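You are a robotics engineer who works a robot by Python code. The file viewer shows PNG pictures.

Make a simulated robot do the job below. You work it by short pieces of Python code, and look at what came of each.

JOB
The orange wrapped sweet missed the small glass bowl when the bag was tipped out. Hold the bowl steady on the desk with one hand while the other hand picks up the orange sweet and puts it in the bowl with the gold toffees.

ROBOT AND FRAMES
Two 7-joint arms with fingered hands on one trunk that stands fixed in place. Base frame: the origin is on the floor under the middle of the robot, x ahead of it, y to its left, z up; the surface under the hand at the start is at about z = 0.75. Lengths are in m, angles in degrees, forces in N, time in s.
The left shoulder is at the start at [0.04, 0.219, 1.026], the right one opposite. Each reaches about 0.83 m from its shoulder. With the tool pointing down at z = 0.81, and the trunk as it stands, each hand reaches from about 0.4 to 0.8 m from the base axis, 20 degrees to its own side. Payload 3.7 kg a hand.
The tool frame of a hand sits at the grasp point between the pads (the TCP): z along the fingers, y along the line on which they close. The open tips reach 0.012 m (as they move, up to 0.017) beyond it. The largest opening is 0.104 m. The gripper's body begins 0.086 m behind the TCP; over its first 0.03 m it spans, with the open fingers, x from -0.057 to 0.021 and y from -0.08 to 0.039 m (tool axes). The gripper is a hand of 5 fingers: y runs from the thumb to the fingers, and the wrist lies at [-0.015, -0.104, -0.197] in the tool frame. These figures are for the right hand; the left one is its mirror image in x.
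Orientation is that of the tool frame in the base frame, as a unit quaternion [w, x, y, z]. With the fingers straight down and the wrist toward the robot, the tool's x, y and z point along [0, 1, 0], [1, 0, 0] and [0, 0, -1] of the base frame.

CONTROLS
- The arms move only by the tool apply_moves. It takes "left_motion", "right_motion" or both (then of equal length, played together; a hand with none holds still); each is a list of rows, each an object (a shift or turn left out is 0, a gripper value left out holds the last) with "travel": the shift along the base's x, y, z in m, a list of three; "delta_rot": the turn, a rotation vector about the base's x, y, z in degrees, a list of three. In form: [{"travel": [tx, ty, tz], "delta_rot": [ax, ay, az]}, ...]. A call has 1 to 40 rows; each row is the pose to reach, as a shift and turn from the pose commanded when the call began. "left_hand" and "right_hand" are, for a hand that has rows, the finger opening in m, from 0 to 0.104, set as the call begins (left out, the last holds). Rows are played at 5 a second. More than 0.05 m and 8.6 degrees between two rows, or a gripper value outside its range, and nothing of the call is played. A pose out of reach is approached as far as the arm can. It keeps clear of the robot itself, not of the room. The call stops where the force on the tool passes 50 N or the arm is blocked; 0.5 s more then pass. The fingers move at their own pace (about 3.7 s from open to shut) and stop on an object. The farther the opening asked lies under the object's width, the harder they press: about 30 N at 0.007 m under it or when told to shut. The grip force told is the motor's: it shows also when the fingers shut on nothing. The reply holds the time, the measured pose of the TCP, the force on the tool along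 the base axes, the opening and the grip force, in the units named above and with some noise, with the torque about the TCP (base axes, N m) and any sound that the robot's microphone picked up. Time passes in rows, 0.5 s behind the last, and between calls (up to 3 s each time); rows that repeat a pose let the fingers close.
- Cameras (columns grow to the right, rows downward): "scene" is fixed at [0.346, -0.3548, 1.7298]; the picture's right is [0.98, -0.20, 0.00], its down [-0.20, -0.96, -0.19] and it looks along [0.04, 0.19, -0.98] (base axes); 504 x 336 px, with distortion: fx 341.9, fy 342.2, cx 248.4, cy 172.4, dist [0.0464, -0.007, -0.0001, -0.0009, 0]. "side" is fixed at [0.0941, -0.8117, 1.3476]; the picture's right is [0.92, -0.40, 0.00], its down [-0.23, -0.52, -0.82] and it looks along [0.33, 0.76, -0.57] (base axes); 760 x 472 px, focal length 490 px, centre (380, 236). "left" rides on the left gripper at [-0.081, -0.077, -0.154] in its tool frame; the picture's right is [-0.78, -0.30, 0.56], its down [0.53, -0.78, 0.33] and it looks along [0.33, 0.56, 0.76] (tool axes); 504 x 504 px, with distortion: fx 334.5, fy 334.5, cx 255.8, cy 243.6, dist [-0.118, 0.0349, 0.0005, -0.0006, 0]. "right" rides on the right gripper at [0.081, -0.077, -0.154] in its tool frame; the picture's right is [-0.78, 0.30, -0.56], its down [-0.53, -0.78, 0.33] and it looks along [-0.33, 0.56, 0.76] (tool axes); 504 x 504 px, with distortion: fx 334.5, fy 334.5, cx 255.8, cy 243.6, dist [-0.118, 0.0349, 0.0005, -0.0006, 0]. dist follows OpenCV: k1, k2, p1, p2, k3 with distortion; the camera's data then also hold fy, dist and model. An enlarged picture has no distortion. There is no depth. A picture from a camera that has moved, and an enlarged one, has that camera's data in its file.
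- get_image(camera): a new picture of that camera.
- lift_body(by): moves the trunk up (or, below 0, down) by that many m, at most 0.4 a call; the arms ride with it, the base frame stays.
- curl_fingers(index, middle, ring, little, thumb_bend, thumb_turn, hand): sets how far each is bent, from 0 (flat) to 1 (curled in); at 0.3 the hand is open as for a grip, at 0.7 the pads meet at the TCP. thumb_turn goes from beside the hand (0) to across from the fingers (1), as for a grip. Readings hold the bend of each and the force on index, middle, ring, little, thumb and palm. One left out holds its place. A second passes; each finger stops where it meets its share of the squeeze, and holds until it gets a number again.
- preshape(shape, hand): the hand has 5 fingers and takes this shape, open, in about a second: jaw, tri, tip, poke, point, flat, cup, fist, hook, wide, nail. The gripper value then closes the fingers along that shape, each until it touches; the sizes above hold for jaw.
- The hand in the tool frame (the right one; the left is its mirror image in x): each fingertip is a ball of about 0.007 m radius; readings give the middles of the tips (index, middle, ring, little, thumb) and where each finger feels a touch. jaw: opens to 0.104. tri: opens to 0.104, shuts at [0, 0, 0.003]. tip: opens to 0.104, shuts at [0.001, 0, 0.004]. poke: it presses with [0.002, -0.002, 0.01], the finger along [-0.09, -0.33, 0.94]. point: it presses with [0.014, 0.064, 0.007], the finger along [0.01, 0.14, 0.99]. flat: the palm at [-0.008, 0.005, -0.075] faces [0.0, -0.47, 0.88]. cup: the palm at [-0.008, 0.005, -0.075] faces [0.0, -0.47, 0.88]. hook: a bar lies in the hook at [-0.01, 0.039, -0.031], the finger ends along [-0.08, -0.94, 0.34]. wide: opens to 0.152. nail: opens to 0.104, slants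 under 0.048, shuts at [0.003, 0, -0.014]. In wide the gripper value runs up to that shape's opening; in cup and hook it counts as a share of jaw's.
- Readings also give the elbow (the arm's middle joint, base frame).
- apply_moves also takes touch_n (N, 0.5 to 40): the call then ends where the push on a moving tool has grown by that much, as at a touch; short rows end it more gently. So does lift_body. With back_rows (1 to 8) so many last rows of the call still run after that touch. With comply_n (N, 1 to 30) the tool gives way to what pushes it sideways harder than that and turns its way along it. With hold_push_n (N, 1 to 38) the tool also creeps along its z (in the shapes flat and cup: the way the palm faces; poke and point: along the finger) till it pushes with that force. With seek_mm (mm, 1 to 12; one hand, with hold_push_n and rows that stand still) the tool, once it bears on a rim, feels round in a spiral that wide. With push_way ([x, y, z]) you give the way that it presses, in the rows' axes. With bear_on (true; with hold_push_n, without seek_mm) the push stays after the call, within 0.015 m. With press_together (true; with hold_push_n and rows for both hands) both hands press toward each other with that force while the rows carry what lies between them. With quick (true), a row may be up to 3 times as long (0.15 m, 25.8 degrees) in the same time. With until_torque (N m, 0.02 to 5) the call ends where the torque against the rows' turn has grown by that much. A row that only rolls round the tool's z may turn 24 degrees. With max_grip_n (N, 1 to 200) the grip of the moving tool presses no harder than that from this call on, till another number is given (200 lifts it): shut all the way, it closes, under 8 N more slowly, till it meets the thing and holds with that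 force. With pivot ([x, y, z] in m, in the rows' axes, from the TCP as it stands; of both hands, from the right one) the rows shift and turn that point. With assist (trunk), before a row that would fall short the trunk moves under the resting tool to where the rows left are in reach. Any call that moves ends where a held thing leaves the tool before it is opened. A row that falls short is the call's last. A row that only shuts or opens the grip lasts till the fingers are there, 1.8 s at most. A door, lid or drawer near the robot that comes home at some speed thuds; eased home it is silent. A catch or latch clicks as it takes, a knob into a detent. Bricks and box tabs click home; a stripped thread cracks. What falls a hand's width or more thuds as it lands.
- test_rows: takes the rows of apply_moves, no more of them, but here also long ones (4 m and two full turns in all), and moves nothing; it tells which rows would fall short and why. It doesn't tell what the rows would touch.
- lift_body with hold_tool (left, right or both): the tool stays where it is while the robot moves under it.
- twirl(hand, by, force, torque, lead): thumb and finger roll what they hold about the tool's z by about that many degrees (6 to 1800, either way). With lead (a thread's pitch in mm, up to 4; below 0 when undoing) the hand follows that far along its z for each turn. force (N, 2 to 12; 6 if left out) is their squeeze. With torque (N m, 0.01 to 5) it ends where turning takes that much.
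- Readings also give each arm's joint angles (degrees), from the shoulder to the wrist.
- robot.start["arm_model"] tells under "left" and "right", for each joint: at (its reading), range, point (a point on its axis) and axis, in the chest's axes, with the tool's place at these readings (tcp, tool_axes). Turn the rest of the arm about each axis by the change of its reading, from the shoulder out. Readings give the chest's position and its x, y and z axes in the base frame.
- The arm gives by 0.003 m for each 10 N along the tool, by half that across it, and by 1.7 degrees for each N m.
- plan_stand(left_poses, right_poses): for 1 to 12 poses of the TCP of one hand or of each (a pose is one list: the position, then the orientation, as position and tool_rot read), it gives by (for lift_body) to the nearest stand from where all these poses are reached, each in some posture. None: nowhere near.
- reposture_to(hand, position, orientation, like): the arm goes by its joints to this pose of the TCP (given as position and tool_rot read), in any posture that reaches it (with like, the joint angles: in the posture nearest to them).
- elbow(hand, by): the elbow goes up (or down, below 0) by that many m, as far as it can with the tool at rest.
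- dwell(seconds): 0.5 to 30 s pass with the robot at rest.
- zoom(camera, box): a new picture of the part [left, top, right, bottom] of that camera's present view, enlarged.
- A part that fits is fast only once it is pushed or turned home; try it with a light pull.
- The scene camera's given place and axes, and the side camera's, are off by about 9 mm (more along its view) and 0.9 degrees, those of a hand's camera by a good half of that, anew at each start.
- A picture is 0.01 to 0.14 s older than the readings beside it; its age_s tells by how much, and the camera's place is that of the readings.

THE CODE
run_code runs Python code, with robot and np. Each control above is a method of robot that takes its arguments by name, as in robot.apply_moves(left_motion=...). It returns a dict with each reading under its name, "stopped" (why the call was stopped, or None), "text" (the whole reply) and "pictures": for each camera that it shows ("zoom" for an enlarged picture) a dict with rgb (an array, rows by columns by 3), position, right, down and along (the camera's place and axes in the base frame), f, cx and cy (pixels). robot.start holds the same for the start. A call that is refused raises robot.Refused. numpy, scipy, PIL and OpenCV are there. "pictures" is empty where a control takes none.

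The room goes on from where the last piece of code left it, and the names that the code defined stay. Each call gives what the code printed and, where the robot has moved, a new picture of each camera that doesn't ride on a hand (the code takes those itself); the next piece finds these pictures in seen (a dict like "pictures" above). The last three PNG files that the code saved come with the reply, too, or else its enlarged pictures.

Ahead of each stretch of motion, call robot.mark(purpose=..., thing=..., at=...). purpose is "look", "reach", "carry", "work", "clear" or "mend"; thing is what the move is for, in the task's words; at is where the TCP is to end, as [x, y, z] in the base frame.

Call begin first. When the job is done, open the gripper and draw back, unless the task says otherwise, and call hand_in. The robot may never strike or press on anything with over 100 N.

Request:
begin()

```text
The code runs in /workdir/runs/start0.
clock: 0.0
left_position: [0.5115, -0.013, 1.037]
left_tool_rot: [0.0, 0.707, 0.707, 0.0]
left_ft_force: [0.2, -0.8, 0.0]
left_torque: [0.01, 0.0, 0.03]
left_opening: 0.1035
left_grasp_force: 0.1
left_shape: jaw
left_bend: [0.3, 0.3, 0.3, 0.3, 0.3, 0.97]
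left_finger forces: [0.1, 0.0, 0.1, 0.0, 0.1, 0.1]
left_fingertips: [[-0.0066, 0.0576, 0.0024], [0.0117, 0.0596, 0.0039], [0.0284, 0.0601, 0.0002], [0.0426, 0.0571, -0.0191], [-0.0005, -0.0593, 0.0026]]
left_joint angles: [115.9, 13.9, -84.7, 86.1, -101.0, 91.8, -108.4]
left_elbow: [0.3212, 0.2757, 1.1606]
right_position: [0.3151, -0.2892, 1.0975]
right_tool_rot: [-0.001, 0.708, 0.706, 0.001]
right_ft_force: [0.2, 0.3, 0.5]
right_torque: [0.01, -0.02, -0.01]
right_opening: 0.1037
right_grasp_force: 0.1
right_shape: jaw
right_bend: [0.3, 0.3, 0.3, 0.3, 0.3, 0.97]
right_finger forces: [0.1, 0.0, 0.0, 0.1, 0.1, 0.1]
right_fingertips: [[0.0062, 0.0584, 0.0029], [-0.0109, 0.0594, 0.0037], [-0.028, 0.0586, -0.0002], [-0.0423, 0.0569, -0.0187], [0.0001, -0.0586, 0.0019]]
right_joint angles: [10.1, 115.8, 39.4, 122.6, -65.6, 85.8, -133.9]
right_elbow: [0.0268, -0.5018, 1.1766]
trunk travel left (down, up): [-0.263, 0.208]
chest position: [0.0008, -0.0024, 1.0258]
chest axes: [[1.0, 0.0, -0.0007], [0.0, 1.0, 0.0015], [0.0007, -0.0015, 1.0]]
at 0 s; pictures: scene, side
```

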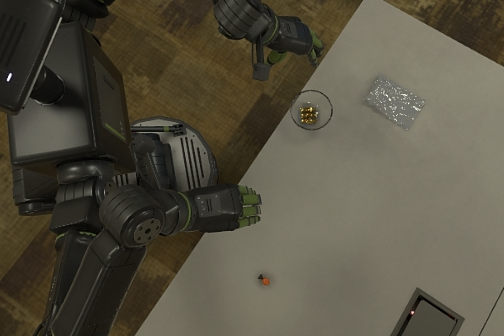

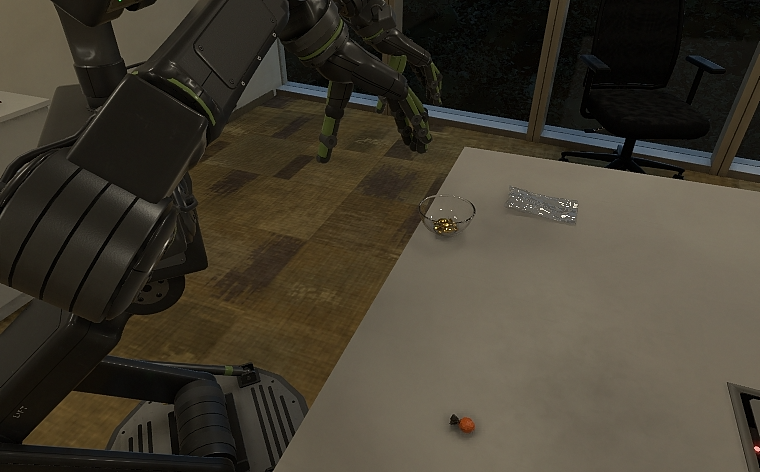

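```python
from PIL import Image
import cv2
print(robot.start.keys())
for k,v in robot.start['pictures'].items():
    print(k,{a:b for a,b in v.items() if a!='rgb'})
print(robot.start['arm_model'])
Z={}
def zoom(cam,box,name):
    r=robot.zoom(camera=cam,box=box)
    p=r['pictures']['zoom']
    Z[name]=p
    Image.fromarray(p['rgb']).save(name+'.png')
    print(name,p['rgb'].shape,{a:b for a,b in p.items() if a!='rgb'})
    return p
zoom('scene',[270,70,354,154],'sc_bowl')
zoom('side',[405,175,490,260],'si_bowl')
zoom('side',[425,385,505,465],'si_sw')
```

```text
dict_keys(['stopped', 'text', 'clock', 'left_position', 'left_tool_rot', 'left_ft_force', 'left_torque', 'left_opening', 'left_grasp_force', 'left_shape', 'left_bend', 'left_finger forces', 'left_fingertips', 'left_joint angles', 'left_elbow', 'right_position', 'right_tool_rot', 'right_ft_force', 'right_torque', 'right_opening', 'right_grasp_force', 'right_shape', 'right_bend', 'right_finger forces', 'right_fingertips', 'right_joint angles', 'right_elbow', 'trunk travel left (down, up)', 'chest position', 'chest axes', 'pictures', 'arm_model'])
scene {'position': array([ 0.346 , -0.3548,  1.7298]), 'right': array([ 0.9796, -0.2008,  0.    ]), 'down': array([-0.1971, -0.9618, -0.1902]), 'along': array([ 0.0382,  0.1863, -0.9817]), 'f': 341.9, 'cx': 248.4, 'cy': 172.4, 'fy': 342.2, 'dist': array([ 0.0464, -0.007 , -0.0001, -0.0009,  0.    ]), 'model': 'radial', 'age_s': 0.046}
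right {'position': array([ 0.2376, -0.2067,  1.2509]), 'right': array([ 0.2952, -0.7769,  0.5561]), 'down': array([-0.7772, -0.5339, -0.3332]), 'along': array([ 0.5558, -0.3338, -0.7614]), 'f': 334.5, 'cx': 255.8, 'cy': 243.6, 'fy': 334.5, 'dist': array([-0.118 ,  0.0349,  0.0005, -0.0006,  0.    ]), 'model': 'radial', 'age_s': 0.032}
left {'position': array([ 0.434 , -0.094 ,  1.1918]), 'right': array([-0.2957, -0.776 , -0.5571]), 'down': array([-0.7766,  0.5349, -0.3329]), 'along': array([ 0.5563,  0.3342, -0.7608]), 'f': 334.5, 'cx': 255.8, 'cy': 243.6, 'fy': 334.5, 'dist': array([-0.118 ,  0.0349,  0.0005, -0.0006,  0.    ]), 'model': 'radial', 'age_s': 0.045}
side {'position': array([ 0.0941, -0.8117,  1.3476]), 'right': array([ 0.9155, -0.4022,  0.    ]), 'down': array([-0.2273, -0.5175, -0.825 ]), 'along': array([ 0.3318,  0.7553, -0.5652]), 'f': 489.5, 'cx': 380.0, 'cy': 236.0, 'age_s': 0.05}
{'left': {'at': [115.86, 13.89, -84.7, 86.12, -100.95, 91.81, -108.43], 'range': [[-66.0, 170.0], [-23.0, 147.0], [-147.0, 147.0], [2.0, 144.0], [-164.0, 164.0], [-115.0, 115.0], [-172.0, 172.0]], 'point': [[0.0393, 0.1522, 0.0004], [0.0393, 0.2207, 0.0003], [0.1224, 0.2436, 0.0406], [0.3198, 0.2777, 0.1384], [0.3589, 0.195, 0.167], [0.4053, 0.0063, 0.2102], [0.4384, 0.0062, 0.1663]], 'axis': [[0.0, -1.0, 0.0015], [-0.4368, 0.0014, 0.8996], [-0.8733, -0.2407, -0.4237], [0.4549, -0.091, -0.8859], [-0.2333, 0.9478, -0.2172], [0.7574, 0.3172, 0.5708], [-0.6022, 0.0014, 0.7983]], 'slides': [False, False, False, False, False, False, False], 'tcp': [0.5099, -0.0091, 0.0131], 'tool_axes': [[-0.0001, 1.0, -0.0019], [1.0, 0.0001, 0.0005], [0.0005, -0.0019, -1.0]]}, 'right': {'at': [10.12, 115.79, 39.43, 122.59, -65.56, 85.79, -133.87], 'range': [[-66.0, 170.0], [-23.0, 147.0], [-147.0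, 147.0], [2.0, 144.0], [-164.0, 164.0], [-115.0, 115.0], [-172.0, 172.0]], 'point': [[0.0393, -0.1491, 0.0008], [0.0393, -0.2176, 0.0009], [0.032, -0.3032, 0.0418], [0.0282, -0.4974, 0.1512], [0.0899, -0.4423, 0.1994], [0.2087, -0.2993, 0.2706], [0.2419, -0.2994, 0.2267]], 'axis': [[0.0, -1.0, 0.0015], [-0.9843, -0.0003, -0.1764], [-0.0767, -0.8998, 0.4295], [-0.7479, 0.3369, 0.572], [0.5969, 0.7183, 0.3574], [-0.5738, 0.6936, -0.4355], [0.6031, -0.0019, -0.7977]], 'slides': [False, False, False, False, False, False, False], 'tcp': [0.3135, -0.2847, 0.0735], 'tool_axes': [[0.0017, 1.0, -0.0011], [1.0, -0.0017, 0.0016], [0.0016, -0.0011, -1.0]]}}
sc_bowl (332, 504, 3) {'position': array([ 0.346 , -0.3548,  1.7298]), 'right': array([ 0.9796, -0.2008,  0.    ]), 'down': array([-0.1971, -0.9618, -0.1902]), 'along': array([ 0.0382,  0.1863, -0.9817]), 'f': 1358.2, 'cx': 0.1, 'cy': 404.5, 'age_s': 0.046}
si_bowl (472, 760, 3) {'position': array([ 0.0941, -0.8117,  1.3476]), 'right': array([ 0.9155, -0.4022,  0.    ]), 'down': array([-0.2273, -0.5175, -0.825 ]), 'along': array([ 0.3318,  0.7553, -0.5652]), 'f': 2718.2, 'cx': 5.2, 'cy': 338.7, 'age_s': 0.05}
si_sw (472, 760, 3) {'position': array([ 0.0941, -0.8117,  1.3476]), 'right': array([ 0.9155, -0.4022,  0.    ]), 'down': array([-0.2273, -0.5175, -0.825 ]), 'along': array([ 0.3318,  0.7553, -0.5652]), 'f': 2888.1, 'cx': -121.5, 'cy': -879.1, 'age_s': 0.05}
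at 0 s; pictures: sc_bowl.png, si_bowl.png, si_sw.png
```

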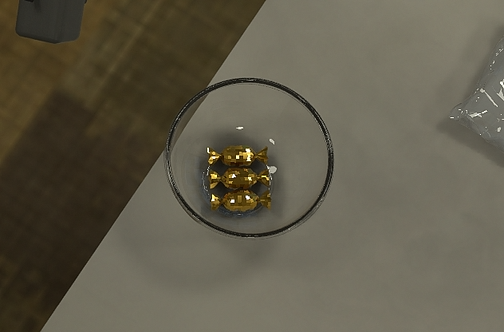

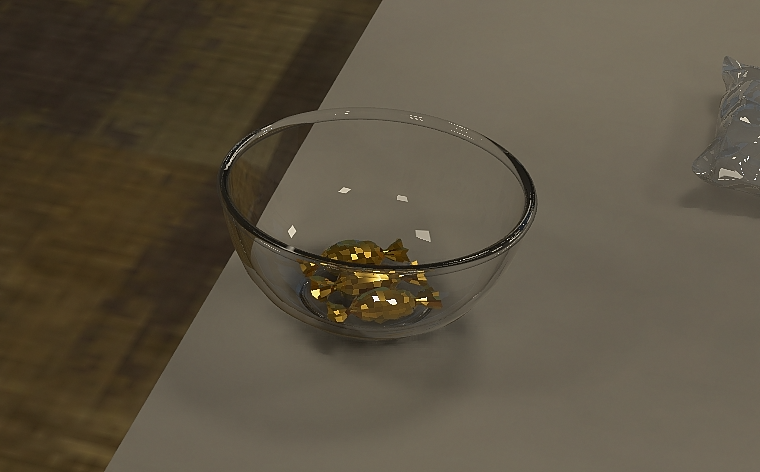

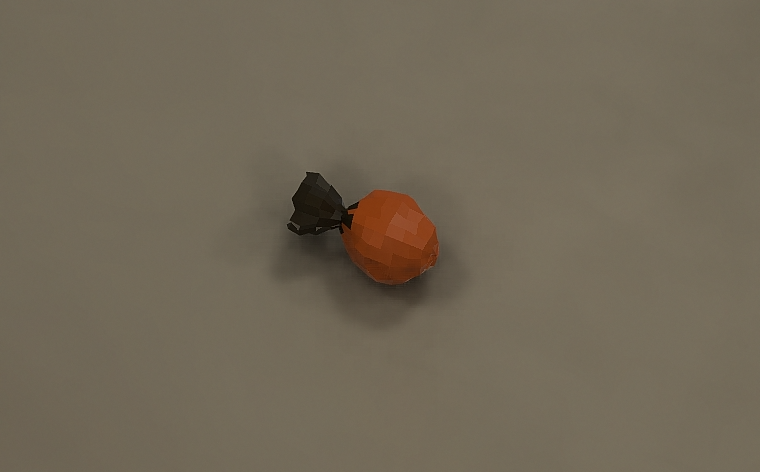

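```python
zoom('scene',[236,252,292,308],'sc_sw')
def pic(cam,name):
    r=robot.get_image(camera=cam)
    p=r['pictures'][cam]
    Z[name]=p
    Image.fromarray(p['rgb']).save(name+'.png')
    print(name,p['rgb'].shape,{a:b for a,b in p.items() if a!='rgb'})
    return p
pic('left','l0');pic('right','r0')
```

```text
sc_sw (332, 504, 3) {'position': array([ 0.346 , -0.3548,  1.7298]), 'right': array([ 0.9796, -0.2008,  0.    ]), 'down': array([-0.1971, -0.9618, -0.1902]), 'along': array([ 0.0382,  0.1863, -0.9817]), 'f': 2054.4, 'cx': 158.2, 'cy': -476.7, 'age_s': 0.046}
l0 (504, 504, 3) {'position': array([ 0.434 , -0.094 ,  1.1918]), 'right': array([-0.2957, -0.776 , -0.5571]), 'down': array([-0.7766,  0.5349, -0.3329]), 'along': array([ 0.5563,  0.3342, -0.7608]), 'f': 334.5, 'cx': 255.8, 'cy': 243.6, 'fy': 334.5, 'dist': array([-0.118 ,  0.0349,  0.0005, -0.0006,  0.    ]), 'model': 'radial', 'age_s': 0.045}
r0 (504, 504, 3) {'position': array([ 0.2376, -0.2067,  1.2509]), 'right': array([ 0.2952, -0.7769,  0.5561]), 'down': array([-0.7772, -0.5339, -0.3332]), 'along': array([ 0.5558, -0.3338, -0.7614]), 'f': 334.5, 'cx': 255.8, 'cy': 243.6, 'fy': 334.5, 'dist': array([-0.118 ,  0.0349,  0.0005, -0.0006,  0.    ]), 'model': 'radial', 'age_s': 0.032}
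at 0 s; pictures: sc_sw.png, l0.png, r0.png
```

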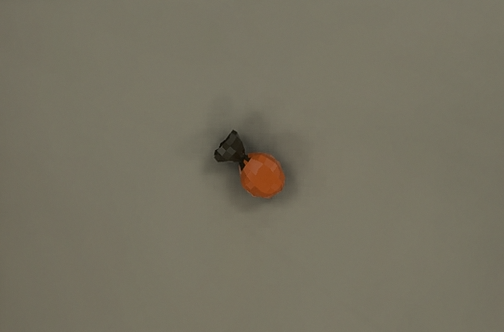

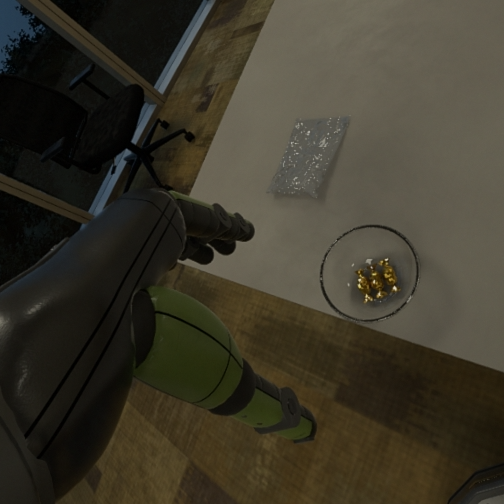

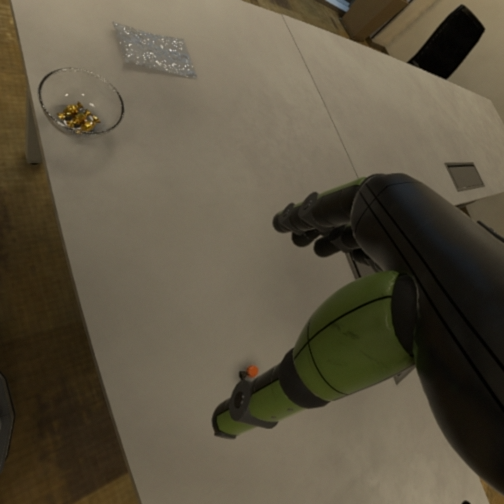

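```python
zoom('left',[305,208,435,338],'l_bowl')
zoom('right',[20,40,145,165],'r_bowl')
zoom('right',[210,330,294,414],'r_sw')
```

```text
l_bowl (504, 504, 3) {'position': array([ 0.434 , -0.094 ,  1.1918]), 'right': array([-0.2957, -0.776 , -0.5571]), 'down': array([-0.7766,  0.5349, -0.3329]), 'along': array([ 0.5563,  0.3342, -0.7608]), 'f': 1223.7, 'cx': -180.7, 'cy': 139.4, 'age_s': 0.045}
r_bowl (504, 504, 3) {'position': array([ 0.2376, -0.2067,  1.2509]), 'right': array([ 0.2952, -0.7769,  0.5561]), 'down': array([-0.7772, -0.5339, -0.3332]), 'along': array([ 0.5558, -0.3338, -0.7614]), 'f': 1167.7, 'cx': 898.0, 'cy': 780.2, 'age_s': 0.032}
r_sw (504, 504, 3) {'position': array([ 0.2376, -0.2067,  1.2509]), 'right': array([ 0.2952, -0.7769,  0.5561]), 'down': array([-0.7772, -0.5339, -0.3332]), 'along': array([ 0.5558, -0.3338, -0.7614]), 'f': 1897.5, 'cx': 273.7, 'cy': -493.7, 'age_s': 0.032}
at 0 s; pictures: l_bowl.png, r_bowl.png, r_sw.png
```

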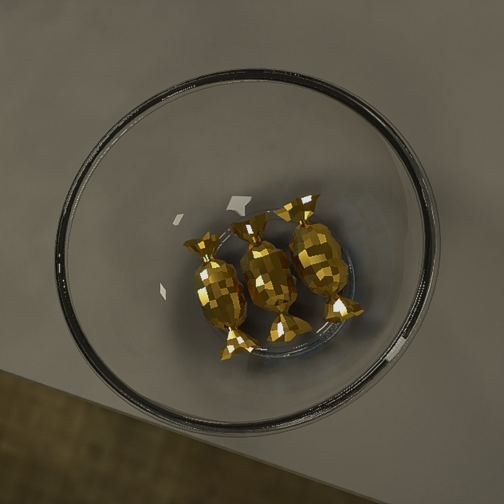

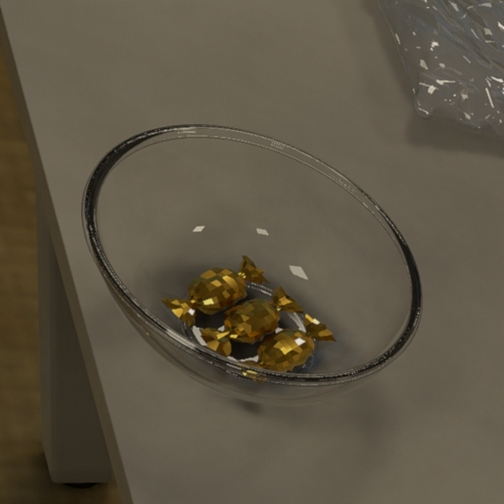

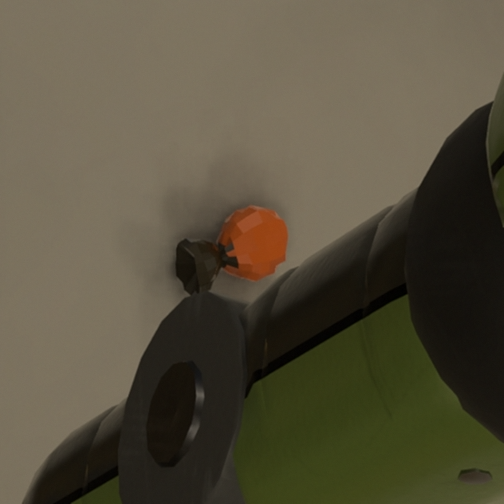

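```python
from scipy.optimize import least_squares
from scipy.spatial.transform import Rotation as Rot
np.set_printoptions(precision=4,suppress=True)
def ray(p,u,v):
    if 'dist' in p:
        K=np.array([[p['f'],0,p['cx']],[0,p.get('fy',p['f']),p['cy']],[0,0,1]])
        x,y=cv2.undistortPoints(np.array([[[u,v]]],float),K,np.array(p['dist']))[0,0]
    else:
        x=(u-p['cx'])/p['f'];y=(v-p['cy'])/p['f']
    d=np.array(p['right'])*x+np.array(p['down'])*y+np.array(p['along'])
    return np.array(p['position']),d/np.linalg.norm(d)
def proj(p,X):
    X=np.atleast_2d(X)-p['position']
    c=np.stack([X@p['right'],X@p['down'],X@p['along']],1)
    if 'dist' in p:
        K=np.array([[p['f'],0,p['cx']],[0,p.get('fy',p['f']),p['cy']],[0,0,1]])
        return cv2.projectPoints(c,np.zeros(3),np.zeros(3),K,np.array(p['dist']))[0][:,0]
    return np.stack([c[:,0]/c[:,2]*p['f']+p['cx'],c[:,1]/c[:,2]*p['f']+p['cy']],1)
def tri(obs):
    A=np.zeros((3,3));b=np.zeros(3);rs=[]
    for n,u,v in obs:
        o,d=ray(Z[n],u,v);M=np.eye(3)-np.outer(d,d);A+=M;b+=M@o;rs.append((o,M))
    X=np.linalg.solve(A,b)
    return X,[round(float(np.linalg.norm(M@(X-o))),4) for o,M in rs]
def onz(n,u,v,z):
    o,d=ray(Z[n],u,v);return o+d*(z-o[2])/d[2]
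sw=[('sc_sw',262,175.5),('si_sw',390.5,237),('r_sw',253,243)]
print('sweet',tri(sw))
print('neck',tri([('sc_sw',243,159),('si_sw',344,217),('r_sw',224,256)]))
for o in sw: print(onz(*o,0.762))
tf=[('sc_bowl',239.5,179),('si_bowl',368,281),('l_bowl',270,277),('r_bowl',251,320)]
print('toffee',tri(tf))
for o in tf: print(onz(*o,0.762))
rim={'sc_bowl':[(166,156),(333,158),(247,78),(250,237),(188,104),(310,103),(193,215),(308,215)],
'si_bowl':[(220,178),(537,200),(350,107),(380,271),(250,134),(500,144),(260,237),(500,249)],
'l_bowl':[(55,265),(440,240),(255,68),(240,436),(110,128),(385,124),(110,390),(390,371)],
'r_bowl':[(83,208),(423,305),(190,124),(310,386),(120,143),(340,173),(150,322),(390,362)]}
def res(x,names):
    out=[]
    for n in names:
        for u,v in rim[n]:
            P=onz(n,u,v,x[2]);out.append(np.hypot(P[0]-x[0],P[1]-x[1])-x[3])
    return out
import itertools
for names in [list(rim)]+list(itertools.combinations(rim,2)):
    r=least_squares(res,[0.58,-0.03,0.8,0.055],args=(names,));print(names,r.x,np.std(r.fun))
for n in rim:
    r=least_squares(lambda x:res([x[0],x[1],0.8,x[2]],[n]),[0.58,-0.03,0.055]);print(n,r.x,np.std(r.fun))
```

```text
sweet (array([ 0.3688, -0.4858,  0.7633]), [0.0111, 0.007, 0.0098])
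neck (array([ 0.3617, -0.4773,  0.7639]), [0.0114, 0.0072, 0.0101])
[ 0.3693 -0.4748  0.762 ]
[ 0.3632 -0.4911  0.762 ]
[ 0.3743 -0.497   0.762 ]
toffee (array([ 0.5915, -0.0454,  0.7636]), [0.0063, 0.0063, 0.0042, 0.0078])
[ 0.5941 -0.0384  0.762 ]
[ 0.5847 -0.0498  0.762 ]
[ 0.5882 -0.0475  0.762 ]
[ 0.6016 -0.0467  0.762 ]
['sc_bowl', 'si_bowl', 'l_bowl', 'r_bowl'] [ 0.5938 -0.0434  0.8028  0.0617] 0.005164586647254048
('sc_bowl', 'si_bowl') [ 0.5966 -0.0333  0.7939  0.0614] 0.0009056003132167263
('sc_bowl', 'l_bowl') [ 0.5854 -0.0463  0.8235  0.0588] 0.003338755742540874
('sc_bowl', 'r_bowl') [ 0.5902 -0.0476  0.8199  0.0599] 0.0034813421728665463
('si_bowl', 'l_bowl') [ 0.5886 -0.0459  0.8029  0.0612] 0.0008080115125929095
('si_bowl', 'r_bowl') [ 0.5957 -0.0447  0.8025  0.0623] 0.005622004771024301
('l_bowl', 'r_bowl') [ 0.5814 -0.0522  0.8282  0.0585] 0.002642719065726002
sc_bowl [ 0.5956 -0.0358  0.0605] 0.0005957215287778573
si_bowl [ 0.5904 -0.0416  0.0613] 0.0001696640454519939
l_bowl [ 0.5907 -0.0458  0.062 ] 0.000519973143312198
r_bowl [ 0.6068 -0.0446  0.0635] 0.0004003586181115311
at 0 s; pictures: none, as the robot has not moved
```

```python
S=robot.start
def Rof(q): return Rot.from_quat([q[1],q[2],q[3],q[0]])
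def tips(s,h): return np.array(s[h+'_position'])+Rof(s[h+'_tool_rot']).apply(np.array(s[h+'_fingertips']))
from PIL import ImageDraw
def overlay(name,pts,rad=0.007,out=None,scale=1):
    p=Z[name];im=Image.fromarray(p['rgb']).convert('RGB')
    a=np.array(im).astype(float)/255; im=Image.fromarray((a**0.6*255).astype(np.uint8))
    im=im.resize((im.width*scale,im.height*scale),Image.LANCZOS)
    d=ImageDraw.Draw(im)
    for X in pts:
        u,v=(proj(p,X)[0]+0.5)*scale-0.5;r=rad*p['f']/((X-p['position'])@p['along'])*scale
        if r>0: d.ellipse([u-r,v-r,u+r,v+r],outline='red')
    im.save(out or name+'.png')
T=np.vstack([tips(S,'left'),tips(S,'right')])
zoom('side',[305,75,455,170],'si_t');overlay('si_t',T)
zoom('scene',[255,20,340,76],'sc_tl');overlay('sc_tl',T,scale=2)
zoom('scene',[200,177,285,233],'sc_tr');overlay('sc_tr',T,scale=2)
```

```text
si_t (472, 760, 3) {'position': array([ 0.0941, -0.8117,  1.3476]), 'right': array([ 0.9155, -0.4022,  0.    ]), 'down': array([-0.2273, -0.5175, -0.825 ]), 'along': array([ 0.3318,  0.7553, -0.5652]), 'f': 2432.1, 'cx': 380.0, 'cy': 799.9, 'age_s': 0.05}
sc_tl (332, 504, 3) {'position': array([ 0.346 , -0.3548,  1.7298]), 'right': array([ 0.9796, -0.2008,  0.    ]), 'down': array([-0.1971, -0.9618, -0.1902]), 'along': array([ 0.0382,  0.1863, -0.9817]), 'f': 2039.2, 'cx': -39.3, 'cy': 901.2, 'age_s': 0.046}
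sc_tr (332, 504, 3) {'position': array([ 0.346 , -0.3548,  1.7298]), 'right': array([ 0.9796, -0.2008,  0.    ]), 'down': array([-0.1971, -0.9618, -0.1902]), 'along': array([ 0.0382,  0.1863, -0.9817]), 'f': 2029.3, 'cx': 286.6, 'cy': -27.4, 'age_s': 0.046}
at 0 s; pictures: si_t.png, sc_tl.png, sc_tr.png
```

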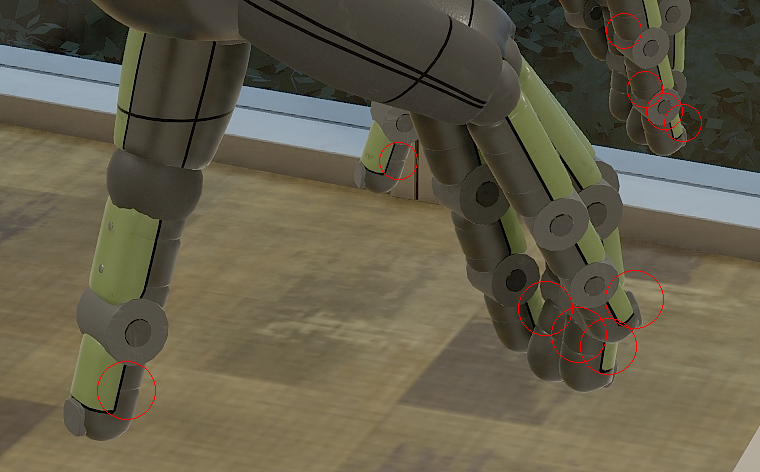

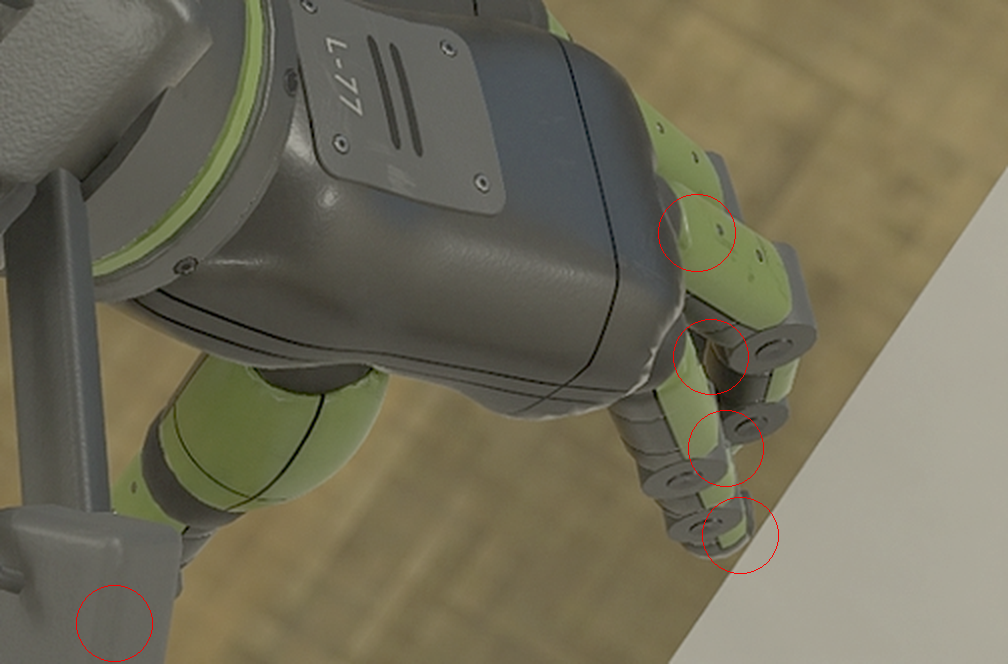

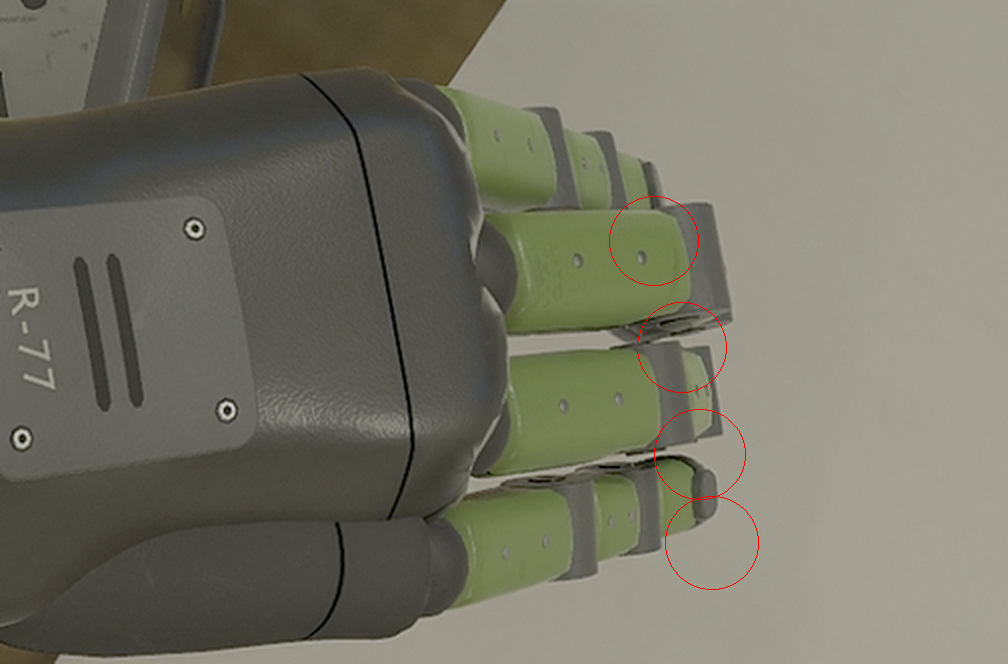

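```python
zoom('left',[130,190,390,450],'l_t');overlay('l_t',tips(S,'left'),scale=2)
zoom('right',[130,190,390,450],'r_t');overlay('r_t',tips(S,'right'),scale=2)
```

```text
l_t (504, 504, 3) {'position': array([ 0.434 , -0.094 ,  1.1918]), 'right': array([-0.2957, -0.776 , -0.5571]), 'down': array([-0.7766,  0.5349, -0.3329]), 'along': array([ 0.5563,  0.3342, -0.7608]), 'f': 611.3, 'cx': 243.1, 'cy': 101.8, 'age_s': 0.045}
r_t (504, 504, 3) {'position': array([ 0.2376, -0.2067,  1.2509]), 'right': array([ 0.2952, -0.7769,  0.5561]), 'down': array([-0.7772, -0.5339, -0.3332]), 'along': array([ 0.5558, -0.3338, -0.7614]), 'f': 611.3, 'cx': 243.1, 'cy': 101.8, 'age_s': 0.032}
at 0 s; pictures: l_t.png, r_t.png
```

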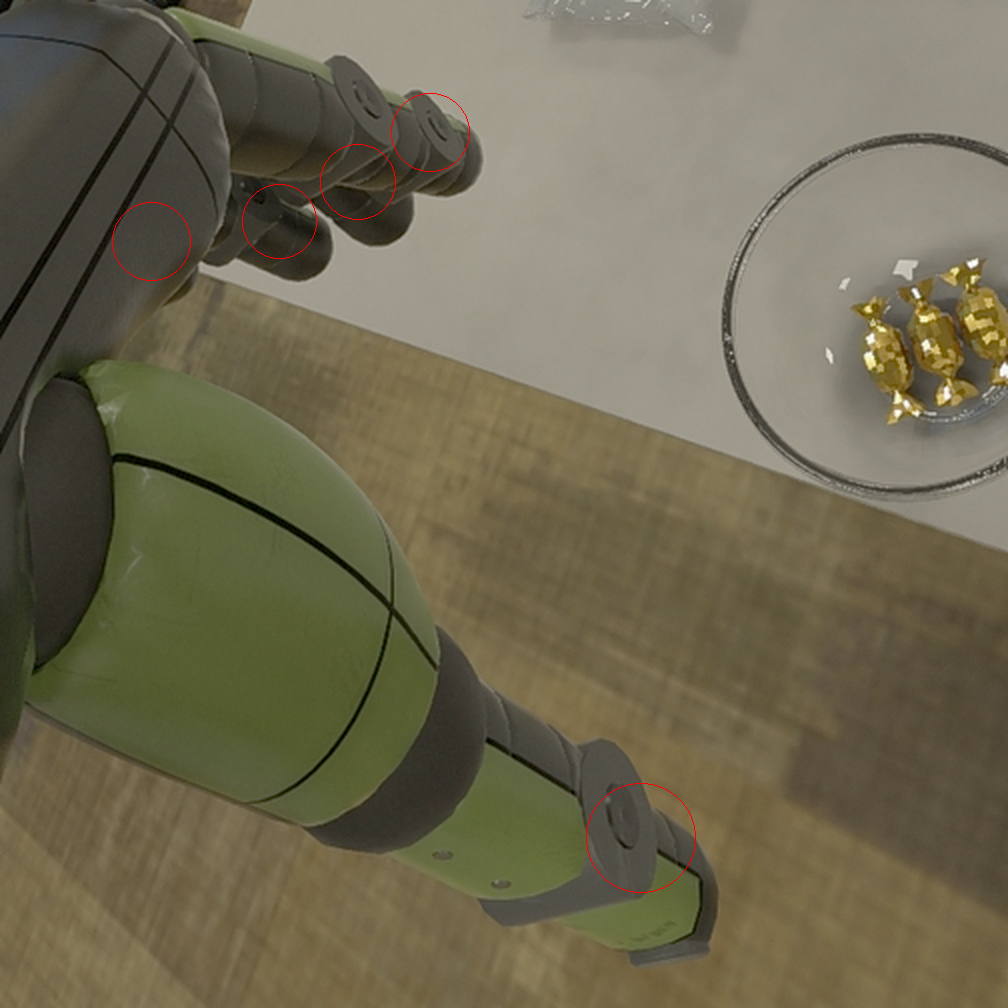

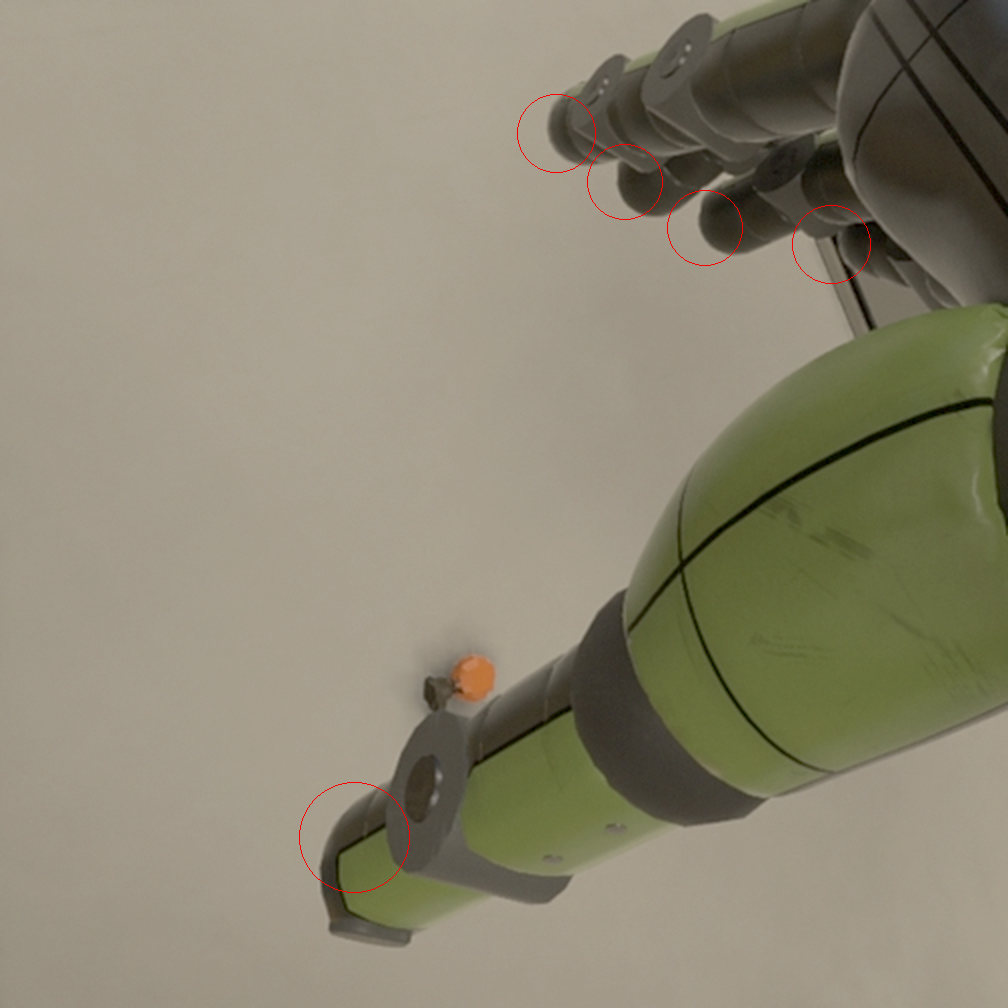

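```python
CAM=lambda n:{'sc':'scene','si':'side'}.get(n[:2]) or {'l':'left','r':'right'}[n[0]]
cams=['scene','side','left','right']
def corr(p,c):
    B=np.stack([p['right'],p['down'],p['along']],1)
    B2=B@Rot.from_rotvec(c[3:]).as_matrix()
    q=dict(p);q['position']=np.array(p['position'])+B@c[:3];q['right'],q['down'],q['along']=B2.T
    return q
TL=tips(S,'left');TR=tips(S,'right')
known=[('l_t',443/2,157/2,TL[0],.001),('l_t',376/2,208/2,TL[1],.001),('l_t',295/2,244/2,TL[2],.001),('l_t',664/2,897/2,TL[4],.004),
('r_t',587/2,125/2,TR[0],.001),('r_t',655/2,178/2,TR[1],.001),('r_t',737/2,216/2,TR[2],.001),('r_t',375/2,873/2,TR[4],.004),
('si_t',519,325,TR[0],.0015),('si_t',555,354,TR[1],.0015),('si_t',586,364,TR[2],.0015),('si_t',100,411,TR[4],.003),
('si_t',666,138,TL[0],.0015),('si_t',645,126,TL[1],.002),('si_t',380,175,TL[4],.003),
('sc_tl',358,260,TL[0],.0015),('sc_tr',336,247.5,TR[3],.0015)]
pts={'sweet':sw,'neck':[('sc_sw',243,159),('si_sw',344,217),('r_sw',224,256)],'tf':tf,
'tf1':[('sc_bowl',238,156),('si_bowl',353,257),('l_bowl',220,295),('r_bowl',217,290)],
'tf3':[('sc_bowl',240,202),('si_bowl',383,305),('l_bowl',320,259),('r_bowl',287,351)]}
def off(p,u,v,X):
    c=np.array(X)-p['position'];dep=c@p['along']
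    return (proj(p,X)[0]-[u,v])/p['f']*dep
def BA():
    global CC,PT,BOWL
    names=list(pts)
    x0=np.concatenate([np.zeros(24),[0.593,-0.044,0.803,0.0615]]+[tri(pts[n])[0] for n in names])
    def f(x):
        C={c:x[6*i:6*i+6] for i,c in enumerate(cams)};P={n:corr(Z[n],C[CAM(n)]) for n in Z}
        o=[]
        for c in cams:
            k=1 if c in('scene','side') else .55
            o+=list(C[c][:3]/(np.array([.005,.005,.008])*k))+list(C[c][3:]/(np.radians(.55)*k))
        for n,u,v,X,s in known:o+=list(off(P[n],u,v,X)/s)
        for i,k in enumerate(names):
            for n,u,v in pts[k]:o+=list(off(P[n],u,v,x[28+3*i:31+3*i])/.001)
        b=x[24:28]
        for n in rim:
            for u,v in rim[n]:
                oo,d=ray(P[n],u,v);Q=oo+d*(b[2]-oo[2])/d[2];o.append((np.hypot(*(Q[:2]-b[:2]))-b[3])/.0015)
        return np.array(o)
    r=least_squares(f,x0,x_scale=0.01);x=r.x;sd=np.sqrt(np.diag(np.linalg.inv(r.jac.T@r.jac)))
    CC={c:x[6*i:6*i+6] for i,c in enumerate(cams)};BOWL=x[24:28];PT={k:x[28+3*i:31+3*i] for i,k in enumerate(names)}
    for c in cams:print(c,CC[c][:3],np.degrees(CC[c][3:]))
    print('bowl',BOWL,sd[24:28])
    for i,k in enumerate(names):print(k,PT[k],sd[28+3*i:31+3*i])
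    print('rms',np.sqrt(np.mean(r.fun**2)),np.abs(r.fun).max())
BA()
def onzc(n,u,v,z):
    o,d=ray(corr(Z[n],CC[CAM(n)]),u,v);return o+d*(z-o[2])/d[2]
Z['sc0']=S['pictures']['scene'];Z['si0']=S['pictures']['side']
print('edge',onzc('sc0',138,335,.75),onzc('sc0',361,1,.75),onzc('si0',465,147,.75),onzc('si0',273,471,.75))
print('bag',[onzc('sc0',*p,.755) for p in [(362,101),(380,74),(427,101),(408,131)]])
```

```text
scene [ 0.0057  0.0002 -0.0126] [-0.5263 -0.1752 -0.334 ]
side [ 0.0042 -0.0029  0.0028] [ 0.1896  0.1888 -0.0294]
left [-0.0024 -0.0035  0.0016] [ 0.2775 -0.1628 -0.0755]
right [-0.004   0.0011  0.0048] [ 0.024  -0.2624  0.1441]
bowl [ 0.595  -0.0464  0.8089  0.0609] [0.0016 0.0014 0.0024 0.0004]
sweet [ 0.3718 -0.4882  0.7636] [0.0017 0.0021 0.0036]
neck [ 0.3646 -0.4796  0.7644] [0.0017 0.002  0.0036]
tf [ 0.5947 -0.0469  0.7654] [0.0018 0.0015 0.003 ]
tf1 [ 0.5979 -0.0292  0.7653] [0.0018 0.0016 0.003 ]
tf3 [ 0.5912 -0.0649  0.766 ] [0.0018 0.0015 0.003 ]
rms 0.4671663228949518 1.5783086856145947
edge [ 0.0088 -0.5554  0.75  ] [0.8464 0.2968 0.75  ] [0.8777 0.3226 0.75  ] [ 0.1165 -0.4378  0.75  ]
bag [array([ 0.7652, -0.0313,  0.755 ]), array([0.8403, 0.0422, 0.755 ]), array([ 0.9546, -0.0705,  0.755 ]), array([ 0.8742, -0.1497,  0.755 ])]
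at 0 s; pictures: none, as the robot has not moved
```

```python
sil=[(224,212),(232,245),(255,285),(290,315),(330,333),(380,340),(430,332),(470,305),(500,275),(515,250)]
for z in np.arange(0.805,0.754,-0.005):
    print(round(z,3),round(min(np.hypot(*(onzc('si_bowl',u,v,z)[:2]-BOWL[:2])) for u,v in sil),4))
R0=Rot.from_matrix(np.array([[0,1,0],[1,0,0],[0,0,-1]]).T)
def ori(az,tilt,roll=0):
    # tool y toward azimuth az; tilt>0 swings the fingertips forward (wrist back and down)
    return Rot.from_euler('z',az,degrees=True)*Rot.from_euler('y',-tilt,degrees=True)*Rot.from_euler('x',roll,degrees=True)*R0
def q(R):
    x=R.as_quat();return [float(x[3]),float(x[0]),float(x[1]),float(x[2])]
cmd={h:(np.array(S[h+'_position']),Rof(S[h+'_tool_rot'])) for h in('left','right')}
def row(h,p,R):
    p0,Rr=cmd[h]
    return {'travel':[float(a) for a in np.array(p)-p0],'delta_rot':[float(a) for a in (R*Rr.inv()).as_rotvec(degrees=True)]}
def azv(a): return np.array([np.cos(np.radians(a)),np.sin(np.radians(a)),0])
C=np.array([BOWL[0],BOWL[1],0])
for az in (-45,-55,-70):
    RL=ori(az,20);pL=C-0.056*azv(az)+[0,0,0.80]
    print(az,pL,'wrist',pL+RL.apply([.015,-.104,-.197]),'cam',pL+RL.apply([-.081,-.077,-.154]))
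    print(robot.test_rows(left_motion=[row('left',pL-RL.apply([0,0,.08]),RL),row('left',pL,RL)])['text'])
for az in (0,20,40):
    RR=ori(az,0);pS=PT['sweet']
    print(az,robot.test_rows(right_motion=[row('right',pS+[0,0,.08],RR),row('right',pS,RR),row('right',pS+[0,0,.1],RR),row('right',C+[0,0,.87],ori(55,5)),row('right',C+[0,0,.79],ori(55,5))])['text'])
```

```text
0.805 0.0611
0.8 0.0588
0.795 0.0564
0.79 0.0551
0.785 0.053
0.78 0.0511
0.775 0.0472
0.77 0.0437
0.765 0.0409
0.76 0.034
0.755 0.0268
-45 [ 0.5554 -0.0068  0.8   ] wrist [0.4492 0.1206 0.9495] cam [0.4097 0.0243 0.9184]
every row is in reach
left fingertips at the last pose, as now bent (base frame): [[0.589, -0.048, 0.818], [0.602, -0.037, 0.818], [0.614, -0.025, 0.822], [0.618, -0.008, 0.839], [0.516, 0.034, 0.779]]
-55 [ 0.5629 -0.0005  0.8   ] wrist [0.4804 0.1433 0.9495] cam [0.4248 0.0554 0.9184]
every row is in reach
left fingertips at the last pose, as now bent (base frame): [[0.589, -0.048, 0.818], [0.604, -0.039, 0.818], [0.617, -0.029, 0.822], [0.624, -0.013, 0.839], [0.531, 0.046, 0.779]]
-70 [0.5758 0.0062 0.8   ] wrist [0.5334 0.1665 0.9495] cam [0.4569 0.096  0.9184]
left hand would fall short: row 1, 2 (row 1: joint 7 at its end (1 is at the shoulder); short by 0.043 m and 18.0 degrees; another posture of the arm reaches the last pose; with assist the robot looks for a place from which the rows are in reach)
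left fingertips at the last pose, as now bent (base frame): [[0.588, -0.046, 0.818], [0.605, -0.042, 0.818], [0.62, -0.035, 0.822], [0.631, -0.021, 0.839], [0.556, 0.059, 0.779]]
0 right hand would fall short: row 4, 5 (row 4: joint 1, 7 at its end (1 is at the shoulder); short by 0.107 m and 12.0 degrees; another posture of the arm reaches the last pose; with assist the robot looks for a place from which the rows are in reach)
right fingertips at the last pose, as now bent (base frame): [[0.622, 0.007, 0.793], [0.637, -0.002, 0.792], [0.651, -0.012, 0.796], [0.661, -0.024, 0.815], [0.561, -0.092, 0.784]]
20 right hand would fall short: row 1, 2, 3, 4, 5 (row 1: joint 7 at its end (1 is at the shoulder); short by 0.111 m and 7.0 degrees; another posture of the arm reaches the last pose; with assist the robot looks for a place from which the rows are in reach)
right fingertips at the last pose, as now bent (base frame): [[0.622, 0.007, 0.793], [0.637, -0.002, 0.792], [0.651, -0.012, 0.796], [0.661, -0.024, 0.815], [0.561, -0.092, 0.784]]
40 right hand would fall short: row 1, 2, 3, 4, 5 (row 1: joint 7 at its end (1 is at the shoulder); short by 0.159 m and 19.0 degrees; another posture of the arm reaches the last pose; with assist the robot looks for a place from which the rows are in reach)
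right fingertips at the last pose, as now bent (base frame): [[0.622, 0.007, 0.793], [0.637, -0.002, 0.792], [0.651, -0.012, 0.796], [0.661, -0.024, 0.815], [0.561, -0.092, 0.784]]
at 0 s; pictures: scene, side
```

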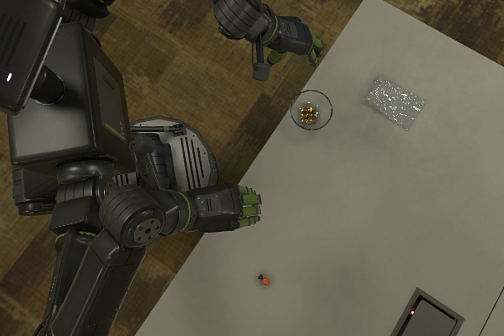

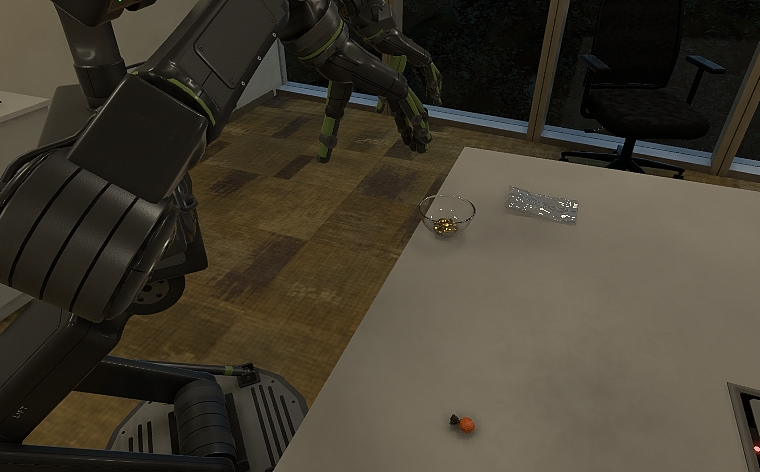

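```python
AM=S['arm_model'];CH=np.array(S['chest position']);CA=np.array(S['chest axes']).T
def fk(h,qq):
    m=AM[h];R=np.eye(3);t=np.zeros(3);P=[]
    for i in range(7):
        p=np.array(m['point'][i]);a=np.array(m['axis'][i]);a=a/np.linalg.norm(a)
        P.append(CH+CA@(R@p+t))
        Ri=Rot.from_rotvec(a*np.radians(qq[i]-m['at'][i])).as_matrix()
        t=R@(p-Ri@p)+t;R=R@Ri
    return CH+CA@(R@np.array(m['tcp'])+t),Rot.from_matrix(CA@R@np.array(m['tool_axes']).T),np.array(P)
def ik(h,p,R,q0,ez=None):
    rg=np.array(AM[h]['range'])
    def f(qq):
        a,b,P=fk(h,qq)
        o=list((a-p)*1000)+list((b*R.inv()).as_rotvec(degrees=True)*2)+list((qq-np.array(q0))*0.003)
        if ez is not None:o.append((P[3][2]-ez)*20)
        return o
    r=least_squares(f,np.clip(q0,rg[:,0]+1,rg[:,1]-1),bounds=(rg[:,0],rg[:,1]))
    return r.x,np.abs(r.fun[:6]).max(),fk(h,r.x)[2][3]
qR=np.array(AM['right']['at']);qL=np.array(AM['left']['at'])
print(fk('right',qR)[0],fk('right',qR)[2][3])
for nm,p in(('sweet',PT['sweet']),('bowl',C+[0,0,.79])):
  for az in(0,20,40):
    for ez in(1.15,1.0,0.9):
        x,e,el=ik('right',p,ori(az,0),qR,ez);print(nm,az,ez,x.round(0),round(e,2),el)
```

```text
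[ 0.3144 -0.2872  1.0987] [ 0.0291 -0.5     1.1762]
sweet 0 1.15 [ -66.   73.   59.  113. -106.   49. -168.] 0.05 [-0.0237 -0.5288  0.9867]
sweet 0 1.0 [ -66.   73.   59.  113. -106.   49. -168.] 0.0 [-0.0238 -0.5288  0.9866]
sweet 0 0.9 [ -44.   67.   45.  113. -110.   59. -172.] 0.14 [-0.0248 -0.5183  0.938 ]
sweet 20 1.15 [ -66.   75.   58.  116. -111.   50. -172.] 25.13 [-0.0143 -0.5311  0.9905]
sweet 20 1.0 [ -66.   75.   58.  116. -111.   50. -172.] 25.14 [-0.0144 -0.531   0.9905]
sweet 20 0.9 [ -66.   75.   58.  116. -111.   50. -172.] 25.14 [-0.0145 -0.531   0.9904]
sweet 40 1.15 [ -22.  124.  -32.   96. -164.  -36. -110.] 0.01 [ 0.1186 -0.4888  1.1767]
sweet 40 1.0 [ -22.  124.  -32.   96. -164.  -36. -110.] 0.09 [ 0.1185 -0.4889  1.1765]
sweet 40 0.9 [ -22.  124.  -32.   96. -164.  -36. -110.] 0.14 [ 0.1184 -0.489   1.1764]
bowl 0 1.15 [ -66.  147.   49.  103. -130.   28.  -82.] 38.05 [ 0.296  -0.3801  1.1258]
bowl 0 1.0 [ -66.  147.   49.  103. -130.   28.  -82.] 38.05 [ 0.296  -0.3801  1.1258]
bowl 0 0.9 [ -66.  147.   49.  103. -130.   28.  -82.] 38.05 [ 0.296  -0.3801  1.1257]
bowl 20 1.15 [ -66.  147.   47.  101. -130.   20.  -98.] 34.12 [ 0.296  -0.3804  1.1254]
bowl 20 1.0 [ -66.  147.   47.  101. -130.   20.  -98.] 34.12 [ 0.296  -0.3804  1.1254]
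bowl 20 0.9 [ -66.  147.   47.  101. -130.   20.  -98.] 34.12 [ 0.296  -0.3804  1.1254]
bowl 40 1.15 [ -66.  147.   46.   98. -118.   11. -125.] 31.7 [ 0.296  -0.3806  1.1251]
bowl 40 1.0 [ -66.  147.   46.   98. -118.   11. -125.] 31.7 [ 0.296  -0.3806  1.1251]
bowl 40 0.9 [ -66.  147.   46.   98. -118.   11. -125.] 31.7 [ 0.296  -0.3806  1.1251]
at 0 s; pictures: none, as the robot has not moved
```

```python
rng=np.random.default_rng(0)
def allik(h,p,R,ez,n=14):
    rg=np.array(AM[h]['range']);out=[]
    for i in range(n):
        x,e,el=ik(h,p,R,rng.uniform(rg[:,0],rg[:,1]),ez)
        if e<1 and not any(np.abs(x-y[0]).max()<20 for y in out):out.append((x,el))
    return out
for nm,p in(('sweet',PT['sweet']),('bowl',C+[0,0,.79])):
  for az,t in((0,0),(30,0),(30,15)):
    for ez in(1.0,):
        for x,el in allik('right',p,ori(az,t),ez):print(nm,az,t,ez,x.round(0),el)
```

```text
sweet 0 0 1.0 [ 169.   55.  142.  113.  -71.   -1. -172.] [ 0.0871 -0.4874  1.1916]
sweet 0 0 1.0 [  86.   -2.  100.  113.  -48.  -97. -112.] [ 0.3568 -0.2266  1.0006]
sweet 0 0 1.0 [  -8.   43.   38.  113. -125.   88.  172.] [ 0.0255 -0.4471  0.8045]
sweet 0 0 1.0 [ -66.   73.   59.  113. -106.   49. -168.] [-0.0238 -0.5288  0.9866]
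sweet 0 0 1.0 [ 105.  105. -114.  113. -105.   46. -167.] [-0.0219 -0.5307  1.0016]
sweet 0 0 1.0 [-66.  73.  59. 113.  74. -49.  12.] [-0.0238 -0.5288  0.9866]
sweet 0 0 1.0 [ 105.  105. -114.  113.   75.  -46.   13.] [-0.0219 -0.5307  1.0014]
sweet 30 0 1.0 [170.  62. 145. 100.  -2.  26.  92.] [ 0.0807 -0.5047  1.1616]
sweet 30 0 1.0 [-66.  78.  59. 101. 106. -53. -39.] [-0.0017 -0.5336  0.9964]
sweet 30 0 1.0 [ 111.  102. -119.  101.  -73.   52.  141.] [-0.0013 -0.534   1.0004]
sweet 30 0 1.0 [ 86.   5.  99. 101. 122. 109.  46.] [ 0.3529 -0.2698  1.0001]
sweet 30 0 1.0 [-66.  78.  59. 101. -74.  52. 141.] [-0.0018 -0.5336  0.9963]
sweet 30 15 1.0 [-66.  71.  56. 100. 124. -43. -59.] [-0.0361 -0.525   0.9801]
sweet 30 15 1.0 [-66.  71.  56. 100. -56.  43. 121.] [-0.0362 -0.525   0.9801]
sweet 30 15 1.0 [  89.   14.  108.  100.  -56. -115. -142.] [ 0.3433 -0.3146  1.0167]
sweet 30 15 1.0 [ 103.  107. -118.  100.  130.  -40.  -63.] [-0.0324 -0.5282  0.9994]
sweet 30 15 1.0 [ 102.  107. -117.  100.  -50.   39.  117.] [-0.0318 -0.5286  1.0022]
sweet 30 15 1.0 [170.  63. 135. 100.  40.  35.  49.] [ 0.0774 -0.508   1.1555]
sweet 30 15 1.0 [   9.  111.  -53.  100. -164.  -30. -113.] [ 0.0371 -0.5225  1.1239]
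sweet 30 15 1.0 [ 89.  14. 108. 100. 124. 115.  38.] [ 0.3433 -0.3146  1.0167]
bowl 0 0 1.0 [ 85.  21. -90.  84.  51. -73.  70.] [ 0.3425 -0.3143  1.0007]
bowl 0 0 1.0 [  85.   21.  -90.   84. -129.   73. -110.] [ 0.3424 -0.3143  0.9997]
bowl 0 0 1.0 [ 42. -23.  -3.  84. -23. -91.   5.] [ 0.25   -0.0951  0.8231]
bowl 0 0 1.0 [  42.  -20.   -6.   84.  161.   92. -172.] [ 0.2545 -0.1086  0.8199]
bowl 30 0 1.0 [ 84.  26. -89.  82.  67. -55.  32.] [ 0.3319 -0.3429  0.9984]
bowl 30 0 1.0 [  46.   -4.  -15.   82. -164.   91.  172.] [ 0.2825 -0.1908  0.8229]
bowl 30 0 1.0 [  85.   26.  -89.   82. -113.   55. -148.] [ 0.332  -0.3429  1.0002]
bowl 30 15 1.0 [ 85.  34. -96.  94.  46. -41.  52.] [ 0.3139 -0.379   0.9987]
bowl 30 15 1.0 [  37.   -0.  -15.   94. -160.   78.  172.] [ 0.245  -0.213   0.7835]
bowl 30 15 1.0 [  85.   34.  -97.   94. -134.   40. -128.] [ 0.3141 -0.3789  1.0006]
at 0 s; pictures: none, as the robot has not moved
```

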